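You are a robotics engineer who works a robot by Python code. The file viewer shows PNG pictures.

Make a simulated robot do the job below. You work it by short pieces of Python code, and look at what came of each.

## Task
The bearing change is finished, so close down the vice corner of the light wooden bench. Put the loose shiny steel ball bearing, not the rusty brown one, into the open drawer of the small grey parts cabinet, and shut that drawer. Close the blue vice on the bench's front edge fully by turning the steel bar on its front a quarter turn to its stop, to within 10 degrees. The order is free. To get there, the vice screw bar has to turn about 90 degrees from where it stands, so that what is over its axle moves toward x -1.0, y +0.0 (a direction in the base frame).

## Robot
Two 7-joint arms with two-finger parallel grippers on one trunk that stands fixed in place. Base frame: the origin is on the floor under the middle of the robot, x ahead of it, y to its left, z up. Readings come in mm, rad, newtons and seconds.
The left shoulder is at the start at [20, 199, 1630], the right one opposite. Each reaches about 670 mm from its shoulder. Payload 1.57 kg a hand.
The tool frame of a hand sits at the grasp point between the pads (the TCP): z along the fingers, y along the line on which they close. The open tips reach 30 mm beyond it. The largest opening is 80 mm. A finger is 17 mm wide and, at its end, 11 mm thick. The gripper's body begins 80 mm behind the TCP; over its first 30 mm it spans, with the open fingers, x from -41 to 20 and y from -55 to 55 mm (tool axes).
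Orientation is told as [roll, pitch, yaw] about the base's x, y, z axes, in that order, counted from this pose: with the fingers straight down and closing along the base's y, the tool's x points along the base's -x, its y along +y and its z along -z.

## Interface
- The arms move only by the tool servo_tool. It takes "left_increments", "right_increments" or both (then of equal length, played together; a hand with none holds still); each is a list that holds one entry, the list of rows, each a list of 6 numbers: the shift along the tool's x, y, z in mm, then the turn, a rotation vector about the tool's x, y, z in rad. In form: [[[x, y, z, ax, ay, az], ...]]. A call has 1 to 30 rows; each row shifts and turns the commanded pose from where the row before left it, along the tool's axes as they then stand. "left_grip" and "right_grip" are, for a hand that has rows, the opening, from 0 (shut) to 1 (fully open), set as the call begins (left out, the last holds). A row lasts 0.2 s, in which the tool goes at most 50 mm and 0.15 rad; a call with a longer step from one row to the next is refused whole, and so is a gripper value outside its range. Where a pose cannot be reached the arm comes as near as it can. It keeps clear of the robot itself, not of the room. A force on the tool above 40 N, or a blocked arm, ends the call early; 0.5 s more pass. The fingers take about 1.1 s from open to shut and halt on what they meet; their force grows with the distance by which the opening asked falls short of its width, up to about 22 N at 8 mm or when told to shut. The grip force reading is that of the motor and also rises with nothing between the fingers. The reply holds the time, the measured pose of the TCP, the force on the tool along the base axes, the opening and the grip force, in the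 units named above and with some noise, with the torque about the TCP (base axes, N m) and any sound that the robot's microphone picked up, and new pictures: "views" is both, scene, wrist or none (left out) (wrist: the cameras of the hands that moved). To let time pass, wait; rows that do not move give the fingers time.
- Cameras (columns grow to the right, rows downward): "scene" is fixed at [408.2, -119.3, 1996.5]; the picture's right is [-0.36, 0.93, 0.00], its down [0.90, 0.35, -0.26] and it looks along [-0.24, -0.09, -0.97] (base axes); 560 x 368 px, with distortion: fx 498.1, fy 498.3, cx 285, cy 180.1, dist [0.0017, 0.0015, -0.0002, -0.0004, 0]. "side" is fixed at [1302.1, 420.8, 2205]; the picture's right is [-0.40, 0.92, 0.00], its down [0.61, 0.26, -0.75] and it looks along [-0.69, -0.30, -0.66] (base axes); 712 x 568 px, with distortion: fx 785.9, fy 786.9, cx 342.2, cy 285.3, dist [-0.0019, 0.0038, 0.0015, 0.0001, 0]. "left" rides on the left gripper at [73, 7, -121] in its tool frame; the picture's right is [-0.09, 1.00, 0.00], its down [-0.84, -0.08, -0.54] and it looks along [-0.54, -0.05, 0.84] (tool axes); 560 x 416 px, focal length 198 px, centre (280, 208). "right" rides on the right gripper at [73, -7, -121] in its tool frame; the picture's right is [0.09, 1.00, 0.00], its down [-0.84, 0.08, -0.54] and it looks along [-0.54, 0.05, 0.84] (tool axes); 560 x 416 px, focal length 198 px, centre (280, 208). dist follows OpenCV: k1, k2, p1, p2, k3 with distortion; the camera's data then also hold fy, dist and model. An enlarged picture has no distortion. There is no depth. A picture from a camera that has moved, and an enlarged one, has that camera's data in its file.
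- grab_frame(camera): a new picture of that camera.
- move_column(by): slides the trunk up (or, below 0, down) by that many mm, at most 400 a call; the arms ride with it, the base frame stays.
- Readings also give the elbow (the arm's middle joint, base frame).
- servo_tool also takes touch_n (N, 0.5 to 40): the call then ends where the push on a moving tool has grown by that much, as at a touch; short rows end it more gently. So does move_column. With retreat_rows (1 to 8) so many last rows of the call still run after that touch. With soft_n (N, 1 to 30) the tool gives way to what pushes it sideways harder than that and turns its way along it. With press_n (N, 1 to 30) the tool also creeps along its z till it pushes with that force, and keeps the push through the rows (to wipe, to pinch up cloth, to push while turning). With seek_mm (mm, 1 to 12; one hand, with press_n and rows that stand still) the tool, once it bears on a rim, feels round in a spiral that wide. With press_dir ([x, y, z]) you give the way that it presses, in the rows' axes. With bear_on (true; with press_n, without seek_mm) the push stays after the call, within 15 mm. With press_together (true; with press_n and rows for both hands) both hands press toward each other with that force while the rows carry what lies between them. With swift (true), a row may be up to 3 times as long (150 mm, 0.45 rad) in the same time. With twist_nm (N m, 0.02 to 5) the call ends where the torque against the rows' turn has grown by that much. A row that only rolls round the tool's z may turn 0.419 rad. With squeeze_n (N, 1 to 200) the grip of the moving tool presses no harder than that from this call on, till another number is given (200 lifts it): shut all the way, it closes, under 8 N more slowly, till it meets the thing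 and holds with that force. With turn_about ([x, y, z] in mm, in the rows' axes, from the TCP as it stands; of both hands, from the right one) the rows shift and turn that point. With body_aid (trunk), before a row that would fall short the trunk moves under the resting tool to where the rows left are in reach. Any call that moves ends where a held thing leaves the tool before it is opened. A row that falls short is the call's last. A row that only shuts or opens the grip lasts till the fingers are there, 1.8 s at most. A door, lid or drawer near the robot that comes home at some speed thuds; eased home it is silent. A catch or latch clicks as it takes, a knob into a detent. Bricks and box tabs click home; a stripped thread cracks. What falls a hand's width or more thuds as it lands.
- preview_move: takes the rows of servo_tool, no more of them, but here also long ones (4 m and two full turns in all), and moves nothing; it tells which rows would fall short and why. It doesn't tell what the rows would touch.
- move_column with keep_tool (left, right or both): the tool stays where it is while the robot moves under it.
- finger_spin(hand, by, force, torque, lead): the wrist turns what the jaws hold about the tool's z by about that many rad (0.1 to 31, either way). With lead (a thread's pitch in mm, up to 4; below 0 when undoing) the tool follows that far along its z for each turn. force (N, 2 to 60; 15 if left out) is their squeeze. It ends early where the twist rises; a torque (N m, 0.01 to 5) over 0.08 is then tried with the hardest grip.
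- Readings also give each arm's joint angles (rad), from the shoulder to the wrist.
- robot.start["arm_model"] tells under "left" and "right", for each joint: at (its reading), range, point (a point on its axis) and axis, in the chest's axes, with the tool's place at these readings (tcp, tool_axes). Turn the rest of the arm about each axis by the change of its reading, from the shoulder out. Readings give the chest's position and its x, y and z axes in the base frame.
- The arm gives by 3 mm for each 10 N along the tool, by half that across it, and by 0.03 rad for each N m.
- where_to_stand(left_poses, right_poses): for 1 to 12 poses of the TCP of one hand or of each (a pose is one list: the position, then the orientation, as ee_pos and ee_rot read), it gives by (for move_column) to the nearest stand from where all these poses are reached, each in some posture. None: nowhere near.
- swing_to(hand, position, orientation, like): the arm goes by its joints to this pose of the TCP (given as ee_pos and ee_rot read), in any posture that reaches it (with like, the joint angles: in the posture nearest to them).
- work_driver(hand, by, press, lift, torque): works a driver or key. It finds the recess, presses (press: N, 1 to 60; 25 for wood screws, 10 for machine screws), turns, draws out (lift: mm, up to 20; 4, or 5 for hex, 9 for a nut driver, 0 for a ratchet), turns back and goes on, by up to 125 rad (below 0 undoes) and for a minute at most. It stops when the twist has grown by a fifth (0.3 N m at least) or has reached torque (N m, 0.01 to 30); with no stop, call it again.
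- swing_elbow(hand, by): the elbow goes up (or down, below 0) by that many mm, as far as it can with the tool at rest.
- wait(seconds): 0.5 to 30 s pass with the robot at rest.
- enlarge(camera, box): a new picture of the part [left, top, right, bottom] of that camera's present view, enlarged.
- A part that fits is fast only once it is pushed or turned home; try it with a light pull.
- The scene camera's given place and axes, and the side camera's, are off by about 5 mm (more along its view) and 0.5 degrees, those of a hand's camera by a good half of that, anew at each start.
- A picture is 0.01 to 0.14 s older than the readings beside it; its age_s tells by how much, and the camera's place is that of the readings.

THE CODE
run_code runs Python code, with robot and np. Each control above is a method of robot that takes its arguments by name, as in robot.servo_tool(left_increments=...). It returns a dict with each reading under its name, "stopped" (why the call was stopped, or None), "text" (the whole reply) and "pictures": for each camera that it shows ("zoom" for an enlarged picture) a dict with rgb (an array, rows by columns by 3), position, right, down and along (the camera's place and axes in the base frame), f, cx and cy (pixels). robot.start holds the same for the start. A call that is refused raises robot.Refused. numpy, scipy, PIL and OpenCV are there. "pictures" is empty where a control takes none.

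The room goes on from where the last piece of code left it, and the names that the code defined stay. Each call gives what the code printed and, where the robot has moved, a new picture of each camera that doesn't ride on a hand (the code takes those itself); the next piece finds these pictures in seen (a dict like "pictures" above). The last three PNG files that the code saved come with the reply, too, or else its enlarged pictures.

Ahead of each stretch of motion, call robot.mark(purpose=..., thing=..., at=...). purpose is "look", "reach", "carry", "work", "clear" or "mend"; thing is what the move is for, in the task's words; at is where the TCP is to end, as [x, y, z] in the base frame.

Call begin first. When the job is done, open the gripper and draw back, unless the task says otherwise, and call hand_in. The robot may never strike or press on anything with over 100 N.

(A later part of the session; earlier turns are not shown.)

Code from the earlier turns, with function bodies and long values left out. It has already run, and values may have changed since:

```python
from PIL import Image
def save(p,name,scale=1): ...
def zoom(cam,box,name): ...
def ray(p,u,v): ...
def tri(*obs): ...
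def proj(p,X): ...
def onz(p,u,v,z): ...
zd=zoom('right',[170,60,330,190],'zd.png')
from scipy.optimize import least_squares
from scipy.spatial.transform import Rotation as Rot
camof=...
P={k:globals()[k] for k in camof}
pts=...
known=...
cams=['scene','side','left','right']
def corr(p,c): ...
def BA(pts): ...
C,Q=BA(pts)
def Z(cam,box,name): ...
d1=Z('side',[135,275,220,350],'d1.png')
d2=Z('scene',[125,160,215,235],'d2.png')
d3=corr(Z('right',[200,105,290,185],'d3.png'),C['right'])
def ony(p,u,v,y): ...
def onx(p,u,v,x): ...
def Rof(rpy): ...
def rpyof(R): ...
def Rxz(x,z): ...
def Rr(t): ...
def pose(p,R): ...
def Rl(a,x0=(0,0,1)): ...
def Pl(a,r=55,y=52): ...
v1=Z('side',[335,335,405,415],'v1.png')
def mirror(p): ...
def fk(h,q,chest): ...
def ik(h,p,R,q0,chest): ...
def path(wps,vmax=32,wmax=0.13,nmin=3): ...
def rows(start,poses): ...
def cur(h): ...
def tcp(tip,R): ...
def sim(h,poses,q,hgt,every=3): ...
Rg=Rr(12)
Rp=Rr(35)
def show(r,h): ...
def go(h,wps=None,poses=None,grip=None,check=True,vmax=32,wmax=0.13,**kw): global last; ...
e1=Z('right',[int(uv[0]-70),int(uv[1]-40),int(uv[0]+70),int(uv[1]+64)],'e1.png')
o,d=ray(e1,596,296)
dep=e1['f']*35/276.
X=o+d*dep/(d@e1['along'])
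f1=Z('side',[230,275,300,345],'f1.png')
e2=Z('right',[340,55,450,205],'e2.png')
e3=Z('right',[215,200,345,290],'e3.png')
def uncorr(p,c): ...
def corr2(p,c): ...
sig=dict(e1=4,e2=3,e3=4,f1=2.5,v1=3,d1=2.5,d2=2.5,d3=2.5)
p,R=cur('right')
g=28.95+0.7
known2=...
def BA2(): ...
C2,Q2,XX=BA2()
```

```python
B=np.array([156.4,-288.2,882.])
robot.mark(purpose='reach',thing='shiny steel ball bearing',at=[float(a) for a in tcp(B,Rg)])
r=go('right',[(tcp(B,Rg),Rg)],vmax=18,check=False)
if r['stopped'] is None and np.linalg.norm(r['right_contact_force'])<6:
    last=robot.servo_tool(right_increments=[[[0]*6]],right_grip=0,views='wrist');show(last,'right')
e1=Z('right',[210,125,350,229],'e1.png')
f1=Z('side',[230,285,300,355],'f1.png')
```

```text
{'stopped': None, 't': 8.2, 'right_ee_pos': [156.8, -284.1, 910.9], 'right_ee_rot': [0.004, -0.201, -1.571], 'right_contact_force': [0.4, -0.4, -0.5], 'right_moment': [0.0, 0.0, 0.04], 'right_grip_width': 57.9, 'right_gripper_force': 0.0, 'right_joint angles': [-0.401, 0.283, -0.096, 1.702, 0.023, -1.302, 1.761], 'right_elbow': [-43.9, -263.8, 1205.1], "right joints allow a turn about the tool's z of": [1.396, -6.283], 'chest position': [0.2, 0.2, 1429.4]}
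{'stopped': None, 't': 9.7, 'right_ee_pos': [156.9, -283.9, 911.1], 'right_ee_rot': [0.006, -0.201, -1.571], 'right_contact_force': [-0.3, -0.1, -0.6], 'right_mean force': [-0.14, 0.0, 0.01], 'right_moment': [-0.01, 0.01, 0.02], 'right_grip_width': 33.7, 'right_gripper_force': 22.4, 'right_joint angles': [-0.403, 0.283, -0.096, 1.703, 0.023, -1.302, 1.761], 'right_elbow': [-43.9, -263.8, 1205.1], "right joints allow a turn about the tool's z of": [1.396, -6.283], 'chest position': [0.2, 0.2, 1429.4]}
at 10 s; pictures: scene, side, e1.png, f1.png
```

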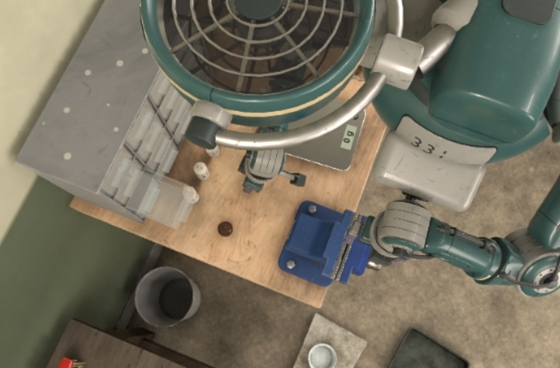

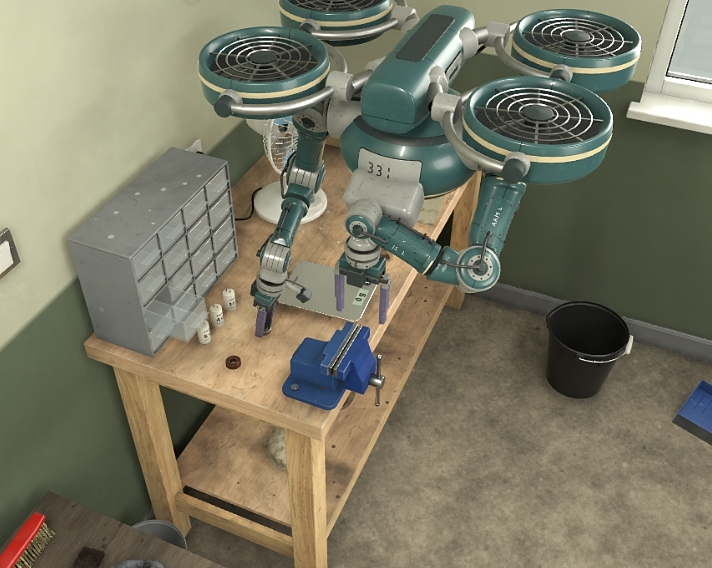

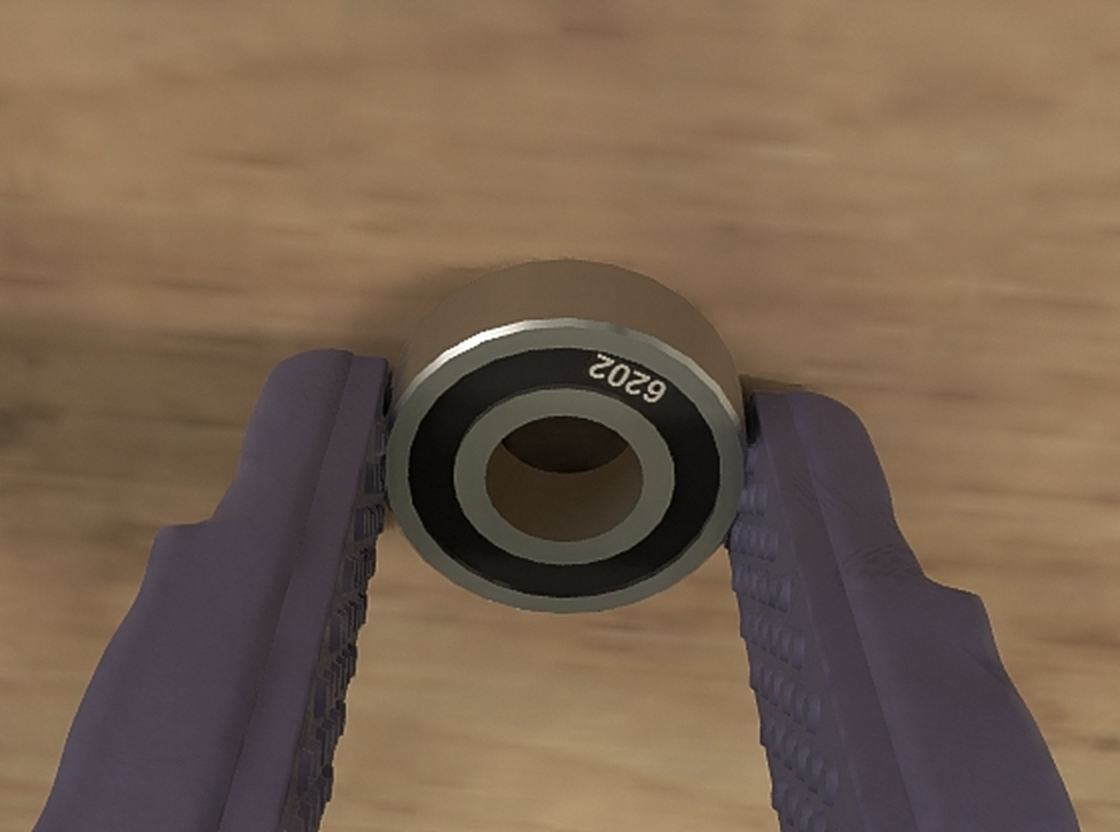

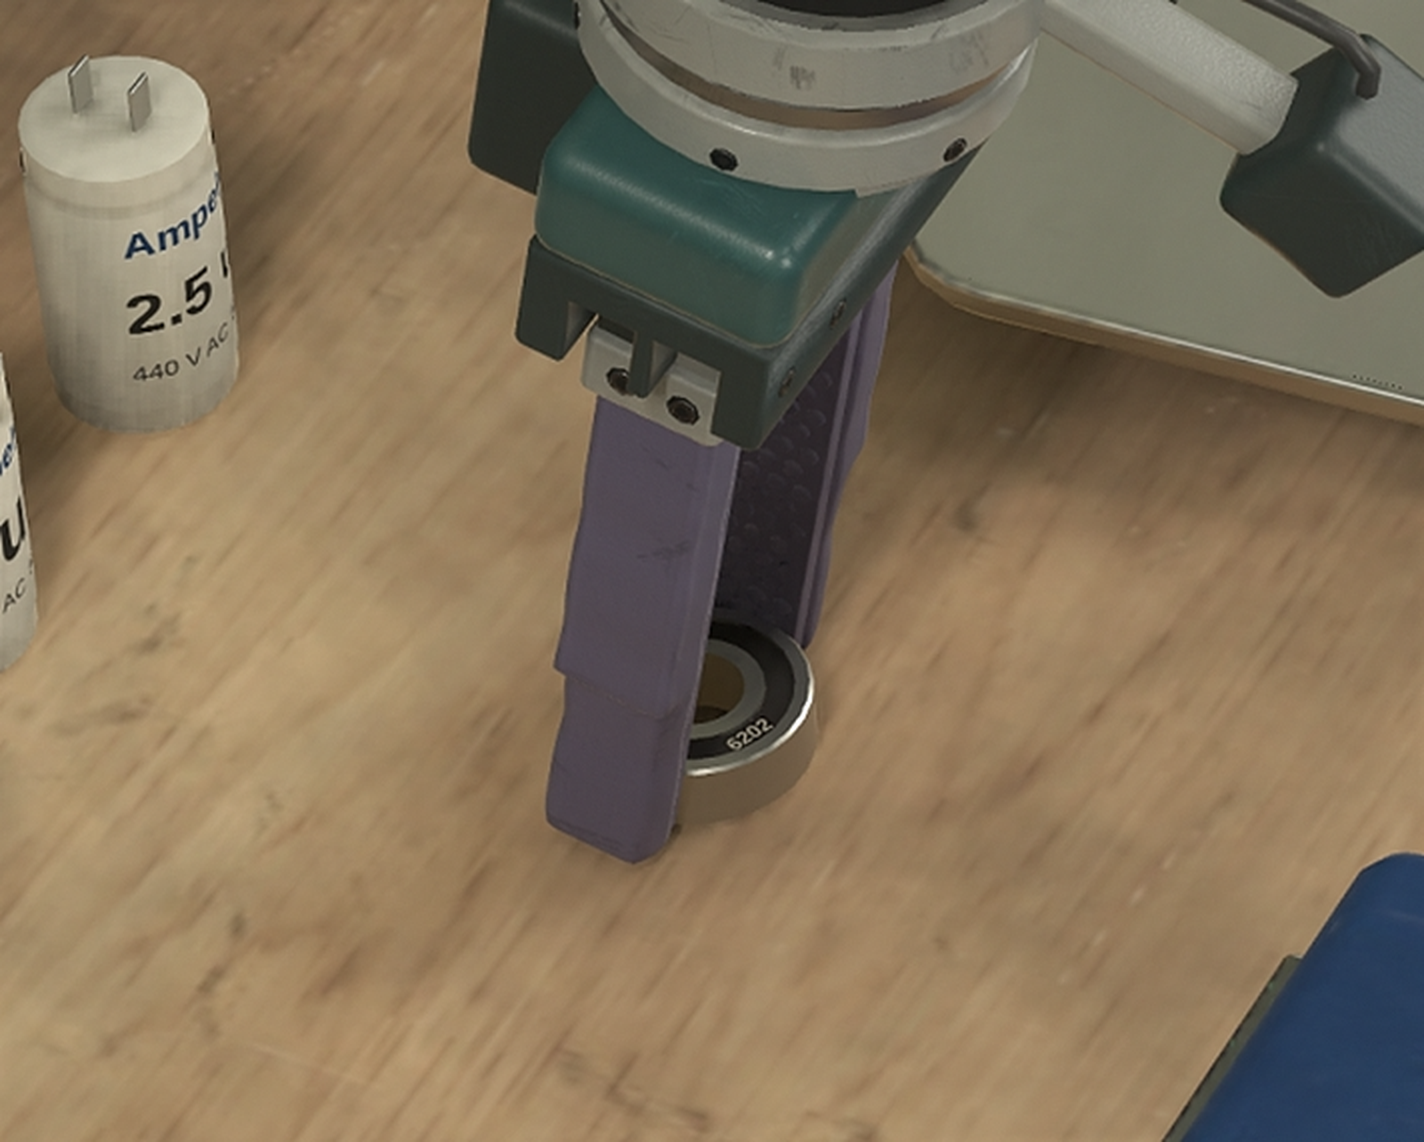

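```python
D=np.array([285.6,-425,966.])
robot.mark(purpose='carry',thing='shiny steel ball bearing into the open drawer',at=[float(a) for a in tcp(D,Rg)])
w=[(tcp(t,Rg),Rg) for t in([170,-297,965],[235,-343,1040],[285.6,-413,1038])]
ps=path([cur('right')]+w)
for p,R in ps: print((p+30*R[:,2]).round())
pv=robot.preview_move(right_increments=rows(cur('right'),ps));print(pv['text'])
if 'every row is in reach' in pv['text']:
    r=go('right',poses=ps,check=False,views='wrist');save(r['pictures']['right'],'r.png',2)
    def Z2(cam,box,name):
        p=robot.enlarge(camera=cam,box=box)['pictures']['zoom']
        im=Image.fromarray(p['rgb']).resize((p['rgb'].shape[1]*2,p['rgb'].shape[0]*2),Image.LANCZOS); im.save(name)
        q=corr2(p,C2[cam]);q['f']=p['f']*2;q['cx']=p['cx']*2+.5;q['cy']=p['cy']*2+.5;q['rgb']=np.array(im)
        return q
    f1=Z2('side',[100,210,260,350],'f1.png')
    pc=corr2(r['pictures']['right'],C2['right'])
    for X in (XX['tab-'],XX['tab+'],[242,-382,1021.5],[329,-382,1021.5]): print(X,2*proj(pc,X))
```

```text
[ 159. -291.  892.]
[ 161. -292.  914.]
[ 166. -295.  945.]
[ 173. -298.  973.]
[ 188. -308. 1001.]
[ 209. -322. 1026.]
[ 231. -339. 1039.]
[ 249. -359. 1040.]
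[ 267. -386. 1039.]
[ 280. -404. 1038.]
[ 286. -413. 1038.]
every row is in reach
{'stopped': None, 't': 12.3, 'right_ee_pos': [284.8, -403.9, 1067.3], 'right_ee_rot': [-0.001, -0.208, -1.576], 'right_contact_force': [0.1, -0.1, -0.9], 'right_moment': [0.0, 0.02, 0.0], 'right_grip_width': 33.7, 'right_gripper_force': 21.7, 'right_joint angles': [0.108, 0.585, 0.136, 1.676, 0.365, -1.826, 1.464], 'right_elbow': [66.1, -333.1, 1235.8], "right joints allow a turn about the tool's z of": [2.793, -5.061], 'chest position': [0.2, 0.2, 1429.3]}
[ 258.22495495 -364.64315579  996.75804759] [506.88440455 196.48788701]
[ 313.2862352  -364.71424008  996.9821721 ] [646.59758896 210.80990002]
[242, -382, 1021.5] [456.28194678 263.69875601]
[329, -382, 1021.5] [685.22507639 284.37905086]
at 12 s; pictures: scene, side, r.png, f1.png
```

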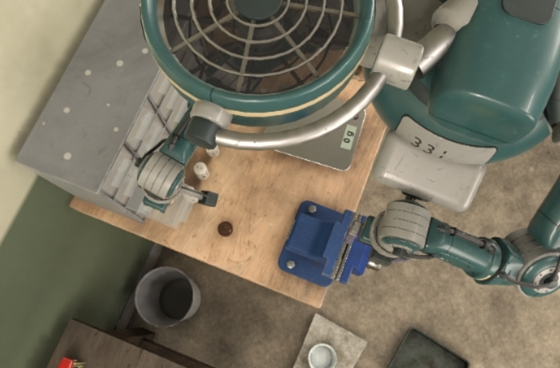

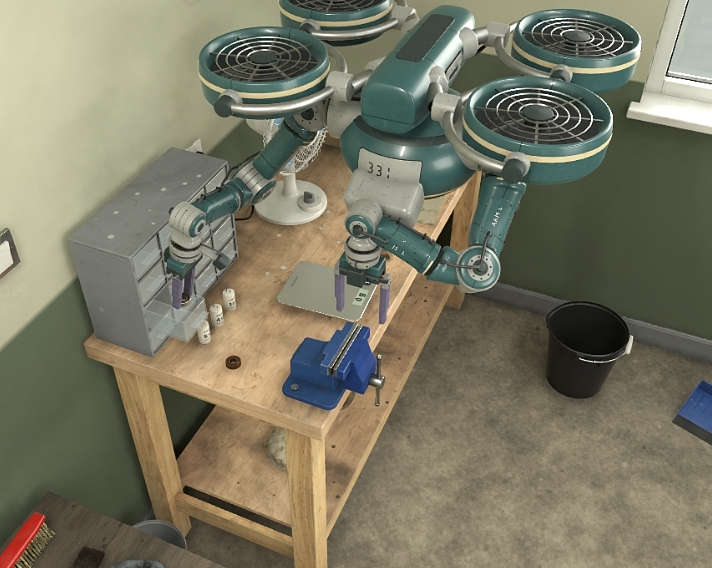

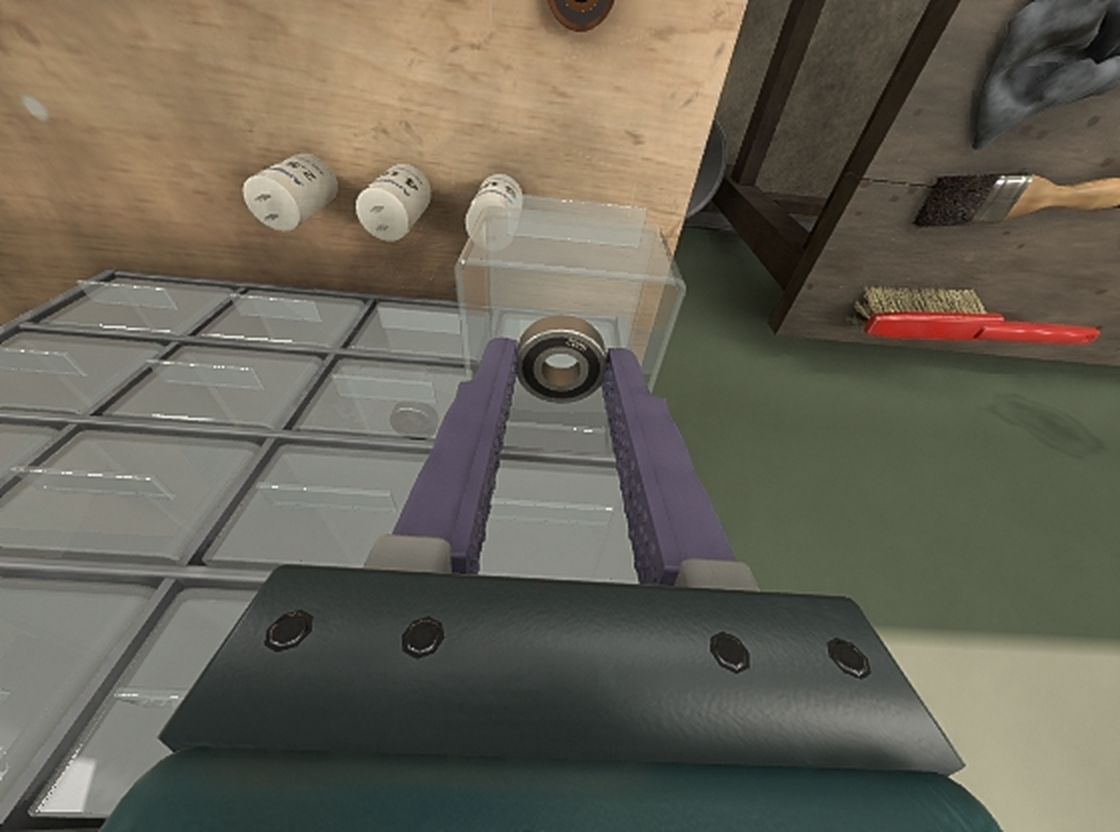

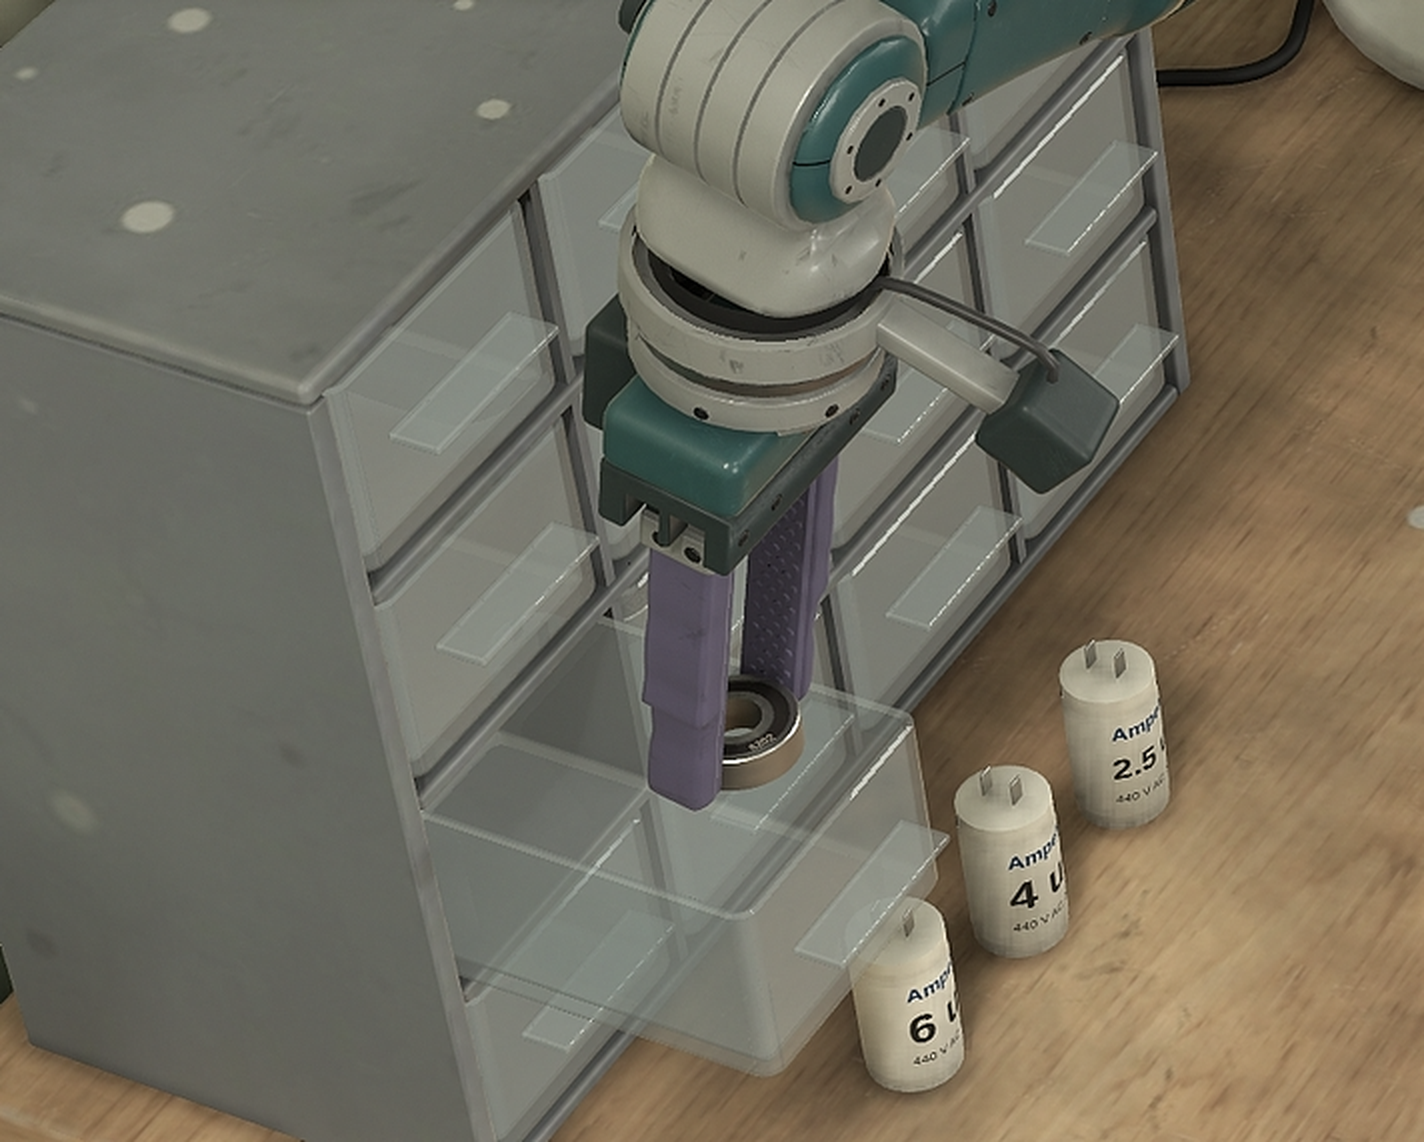

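```python
r=go('right',[(tcp([285.6,-423,976],Rg),Rg)],vmax=22,check=False)
if r['stopped'] is None and np.linalg.norm(r['right_contact_force'])<3:
    p,R=cur('right')
    r=go('right',poses=[(p-[0,0,2.*i],R) for i in range(1,9)],check=False,touch_n=2.5,views='wrist')
p,R=cur('right');print('tip',p+30*R[:,2])
f1=Z2('side',[115,240,235,350],'f1.png');e1=Z2('right',[180,110,380,260],'e1.png')
```

```text
{'stopped': None, 't': 13.7, 'right_ee_pos': [286.5, -419.3, 1005.1], 'right_ee_rot': [0.001, -0.216, -1.568], 'right_contact_force': [-0.2, 0.4, -1.1], 'right_moment': [0.02, 0.03, 0.03], 'right_grip_width': 33.7, 'right_gripper_force': 22.2, 'right_joint angles': [0.12, 0.543, 0.091, 1.395, 0.309, -1.552, 1.403], 'right_elbow': [70.1, -325.5, 1228.7], "right joints allow a turn about the tool's z of": [2.618, -4.887], 'chest position': [0.2, 0.2, 1429.3]}
{'stopped': "stopped in row 6 (right hand): the force on the tool changed by as much as was asked; the commanded pose now lies on the row's line, as far along as the tool got", 't': 15.5, 'right_ee_pos': [285.7, -417.9, 995.6], 'right_ee_rot': [0.001, -0.216, -1.568], 'right_contact_force': [0.1, 0.0, -0.4], 'right_moment': [0.01, 0.0, 0.04], 'right_grip_width': 33.7, 'right_gripper_force': 21.7, 'right_joint angles': [0.129, 0.531, 0.08, 1.351, 0.298, -1.513, 1.4], 'right_elbow': [72.7, -321.7, 1231.0], "right joints allow a turn about the tool's z of": [2.618, -4.887], 'chest position': [0.2, 0.2, 1429.3]}
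tip [ 285.74797947 -424.32961669  966.2971379 ]
at 15 s; pictures: scene, side, f1.png, e1.png
```

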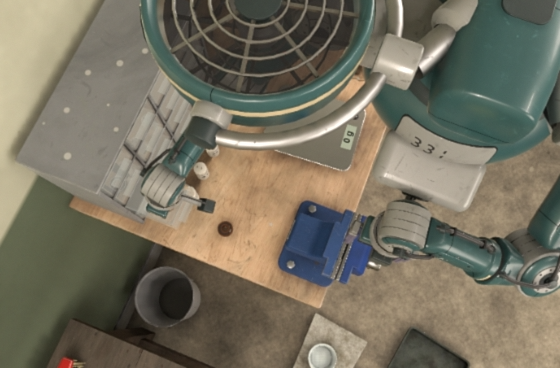

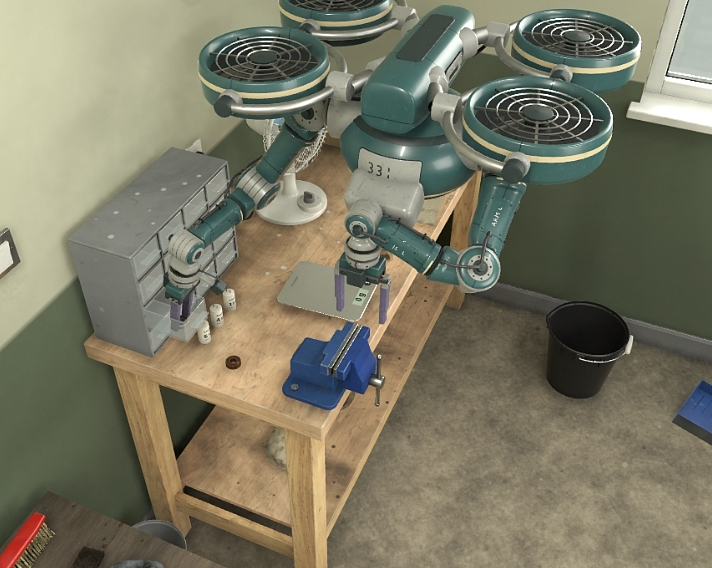

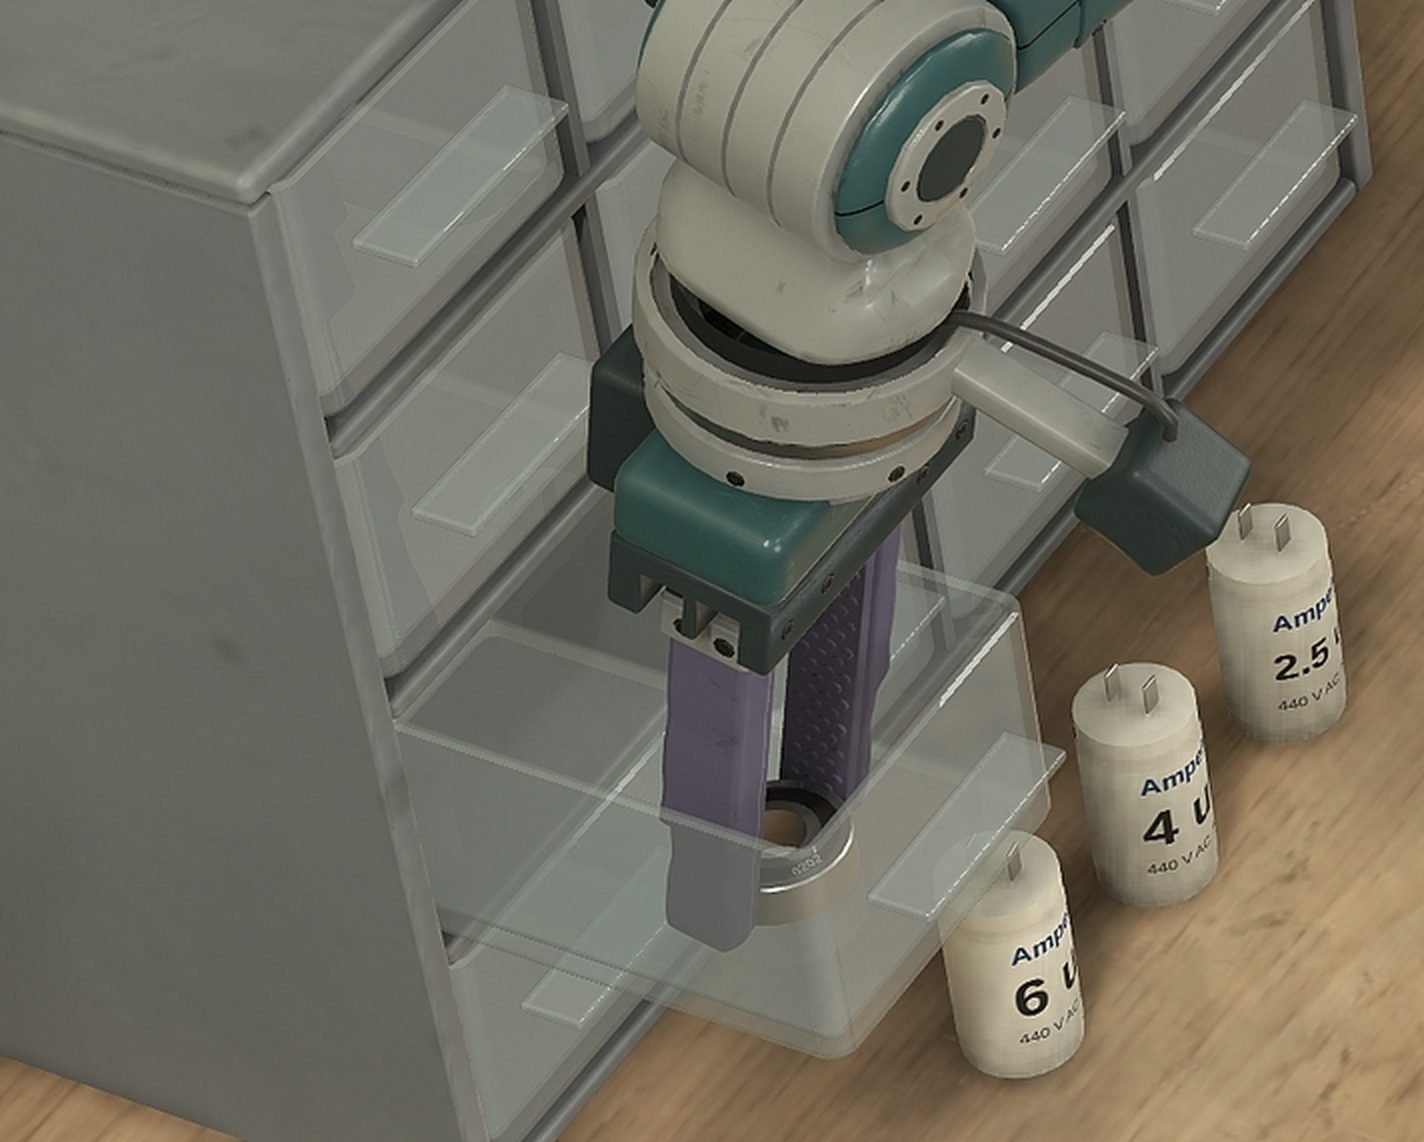

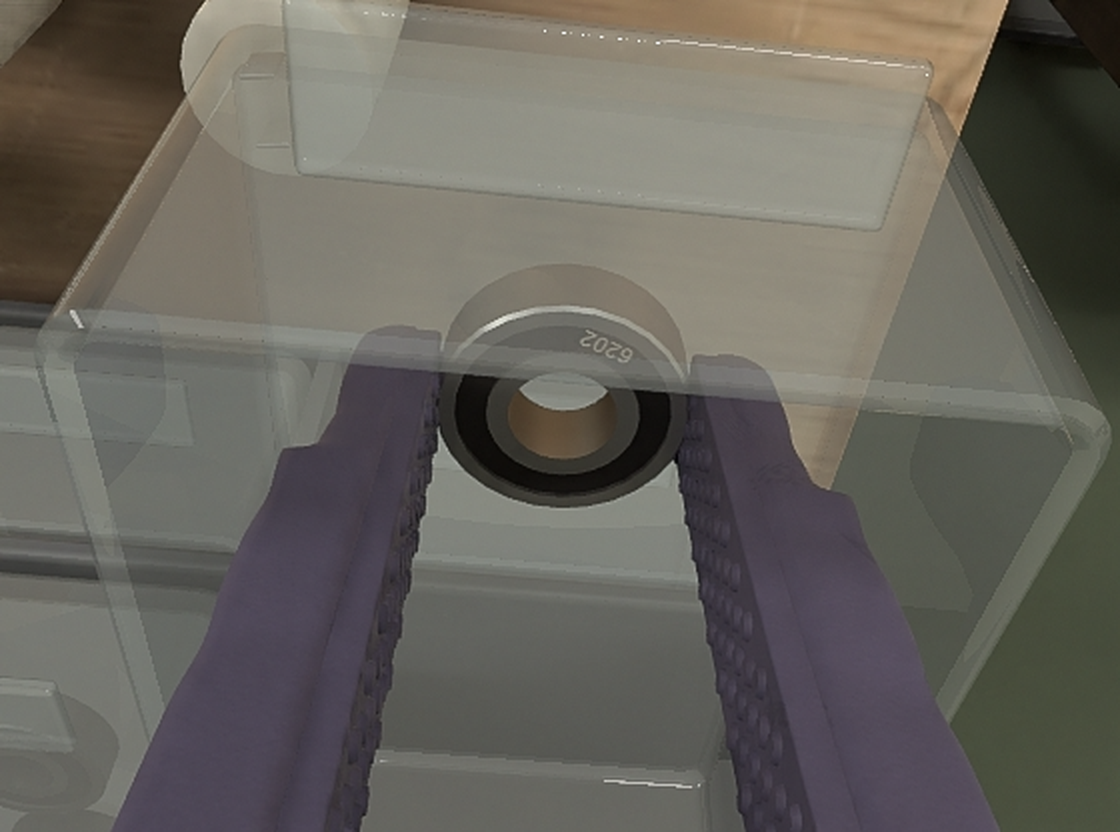

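```python
up=tcp([285.7,-408,1038],Rg)
robot.mark(purpose='clear',thing='shiny steel ball bearing in the drawer',at=[float(a) for a in up])
last=robot.servo_tool(right_increments=[[[0]*6]],right_grip=0.53);show(last,'right')
r=go('right',[(up,Rg)],check=False,vmax=28)
if r['stopped'] is None:
    pre=tcp([285.7,-347,984],Rp)
    ps=path([cur('right'),(tcp([285.7,-358,1034],Rr(25)),Rr(25)),(pre,Rp)],vmax=24,wmax=0.1)
    for p,R in ps: print((p+30*R[:,2]).round())
    pv=robot.preview_move(right_increments=rows(cur('right'),ps));print(pv['text'])
    if 'every row is in reach' in pv['text']:
        robot.mark(purpose='reach',thing='open drawer of the parts cabinet',at=[float(a) for a in pre])
        r=go('right',poses=ps,check=False,grip=0.2,views='wrist')
f1=Z2('side',[115,240,255,360],'f1.png');e1=Z2('right',[180,110,380,260],'e1.png')
```

```text
{'stopped': None, 't': 16.2, 'right_ee_pos': [287.2, -418.2, 996.8], 'right_ee_rot': [0.001, -0.216, -1.568], 'right_contact_force': [0.0, -0.9, 0.8], 'right_mean force': [-0.01, -0.06, -0.35], 'right_moment': [-0.02, -0.02, 0.01], 'right_grip_width': 42.6, 'right_gripper_force': 0.1, 'right_joint angles': [0.134, 0.531, 0.079, 1.347, 0.297, -1.513, 1.4], 'right_elbow': [73.5, -322.4, 1231.1], "right joints allow a turn about the tool's z of": [2.618, -4.887], 'chest position': [0.2, 0.2, 1429.3]}
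{'stopped': None, 't': 17.7, 'right_ee_pos': [285.2, -402.6, 1068.1], 'right_ee_rot': [-0.004, -0.209, -1.571], 'right_contact_force': [-0.1, 0.3, 0.8], 'right_moment': [0.04, -0.01, 0.0], 'right_grip_width': 42.6, 'right_gripper_force': 0.0, 'right_joint angles': [0.117, 0.569, 0.14, 1.67, 0.347, -1.829, 1.447], 'right_elbow': [71.1, -330.8, 1235.0], "right joints allow a turn about the tool's z of": [2.793, -5.061], 'chest position': [0.2, 0.2, 1429.3]}
[ 285. -402. 1038.]
[ 285. -386. 1037.]
[ 286. -365. 1036.]
[ 286. -355. 1030.]
[ 286. -351. 1008.]
[ 286. -348.  991.]
[ 286. -347.  984.]
every row is in reach
{'stopped': None, 't': 19.5, 'right_ee_pos': [288.3, -329.3, 1009.8], 'right_ee_rot': [-0.001, -0.611, -1.563], 'right_contact_force': [-0.2, 0.2, 0.3], 'right_moment': [0.0, 0.01, 0.01], 'right_grip_width': 15.6, 'right_gripper_force': 0.0, 'right_joint angles': [0.133, 0.332, -0.342, 1.553, -0.23, -1.747, 1.827], 'right_elbow': [75.6, -271.7, 1206.4], "right joints allow a turn about the tool's z of": [1.571, -5.76], 'chest position': [0.2, 0.2, 1429.3]}
at 20 s; pictures: scene, side, f1.png, e1.png
```

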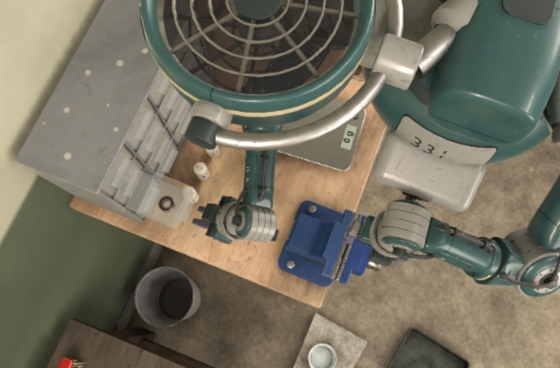

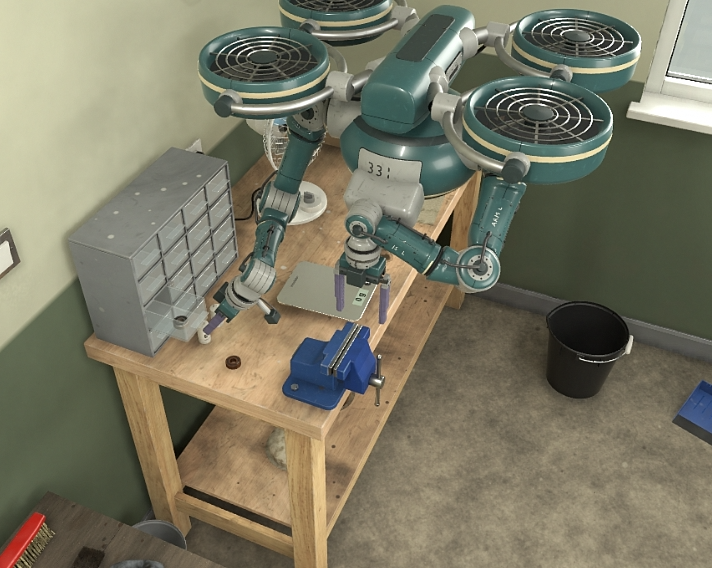

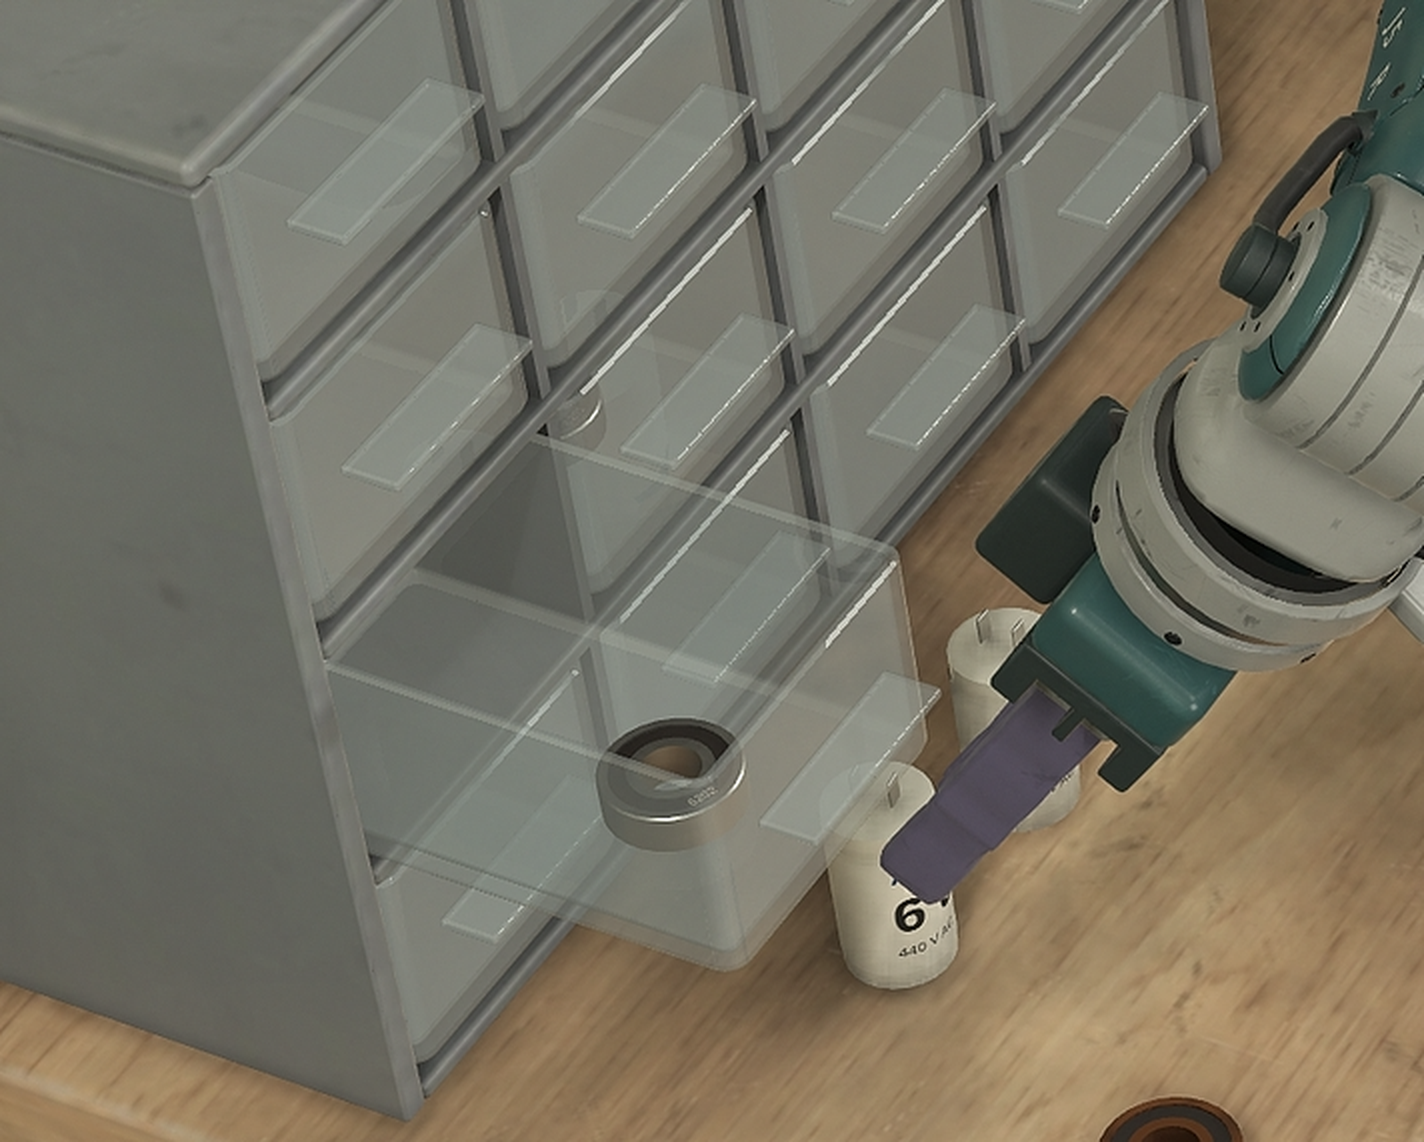

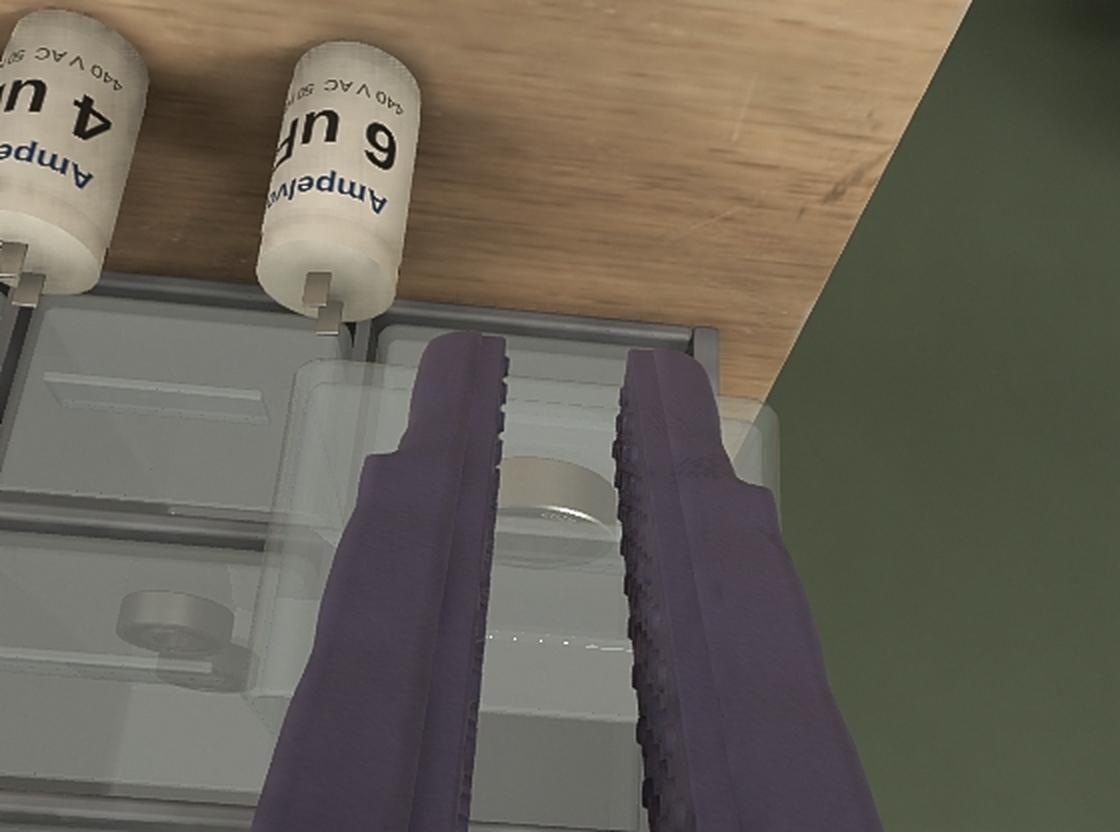

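```python
robot.mark(purpose='work',thing='shut the drawer of the parts cabinet',at=[float(a) for a in tcp([286,-463,984],Rp)])
r=go('right',[(tcp([286,-448,984],Rp),Rp)],vmax=14,check=False)
if r['stopped'] is None and np.linalg.norm(r['right_contact_force'])<10:
    p,R=cur('right')
    r=go('right',poses=[(p-[0,2.5*i,0],R) for i in range(1,11)],check=False,touch_n=5,views='wrist')
print(r['text'])
p,R=cur('right');print('tip',p+30*R[:,2])
f1=Z2('side',[120,265,220,360],'f1.png');e1=Z2('right',[150,110,410,290],'e1.png');g1=Z2('scene',[110,150,200,230],'g1.png')
print(proj(f1,[313,-465.2,997]),proj(g1,[313,-465.2,997]))
```

```text
{'stopped': None, 't': 21.9, 'right_ee_pos': [282.8, -431.6, 1006.5], 'right_ee_rot': [-0.002, -0.608, -1.571], 'right_contact_force': [-0.4, -0.4, 0.1], 'right_moment': [-0.03, -0.02, -0.01], 'right_grip_width': 15.6, 'right_gripper_force': 0.0, 'right_joint angles': [0.098, 0.539, -0.185, 1.438, -0.054, -1.532, 1.709], 'right_elbow': [65.4, -315.8, 1224.3], "right joints allow a turn about the tool's z of": [2.094, -5.411], 'chest position': [0.2, 0.2, 1429.3]}
{'stopped': "stopped in row 8 (right hand): the force on the tool changed by as much as was asked; the commanded pose now lies on the row's line, as far along as the tool got", 't': 24.1, 'right_ee_pos': [283.5, -445.2, 1005.2], 'right_ee_rot': [-0.001, -0.609, -1.573], 'right_contact_force': [0.4, 0.5, -0.2], 'right_moment': [0.03, -0.01, -0.01], 'right_grip_width': 15.8, 'right_gripper_force': 0.3, 'right_joint angles': [0.105, 0.559, -0.166, 1.398, -0.038, -1.494, 1.686], 'right_elbow': [66.3, -322.6, 1227.9], "right joints allow a turn about the tool's z of": [2.094, -5.411], 'chest position': [0.2, 0.2, 1429.3]}
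t: 24.1
left_ee_pos: [241.9, -4.8, 1143.6]
left_ee_rot: [0.0, -0.001, 0.0]
left_contact_force: [-0.9, 0.6, -0.7]
left_moment: [0.01, -0.02, -0.01]
left_grip_width: 80.2
left_gripper_force: 0.1
left_joint angles: [0.827, 0.105, -1.175, 1.902, 0.895, -2.011, 1.487]
left_elbow: [203.2, 198.3, 1273.3]
right_ee_pos: [283.5, -445.2, 1005.2]
right_ee_rot: [-0.001, -0.609, -1.573]
right_contact_force: [0.4, 0.5, -0.2]
right_moment: [0.03, -0.01, -0.01]
right_grip_width: 15.8
right_gripper_force: 0.3
right_joint angles: [0.105, 0.559, -0.166, 1.398, -0.038, -1.494, 1.686]
right_elbow: [66.3, -322.6, 1227.9]
right joints allow a turn about the tool's z of: [2.094, -5.411]
trunk travel left (down, up): [-804.0, 436.0]
chest position: [0.2, 0.2, 1429.3]
chest axes: [[1.0, 0.0, 0.0], [0.0, 1.0, 0.0001], [0.0, -0.0001, 1.0]]
heard: click
stopped in row 8 (right hand): the force on the tool changed by as much as was asked; the commanded pose now lies on the row's line, as far along as the tool got
tip [ 283.43218195 -462.36130941  980.59339804]
[557.65001377 606.77031371] [426.55509308 508.80301005]
at 24 s; pictures: scene, side, f1.png, e1.png, g1.png
```

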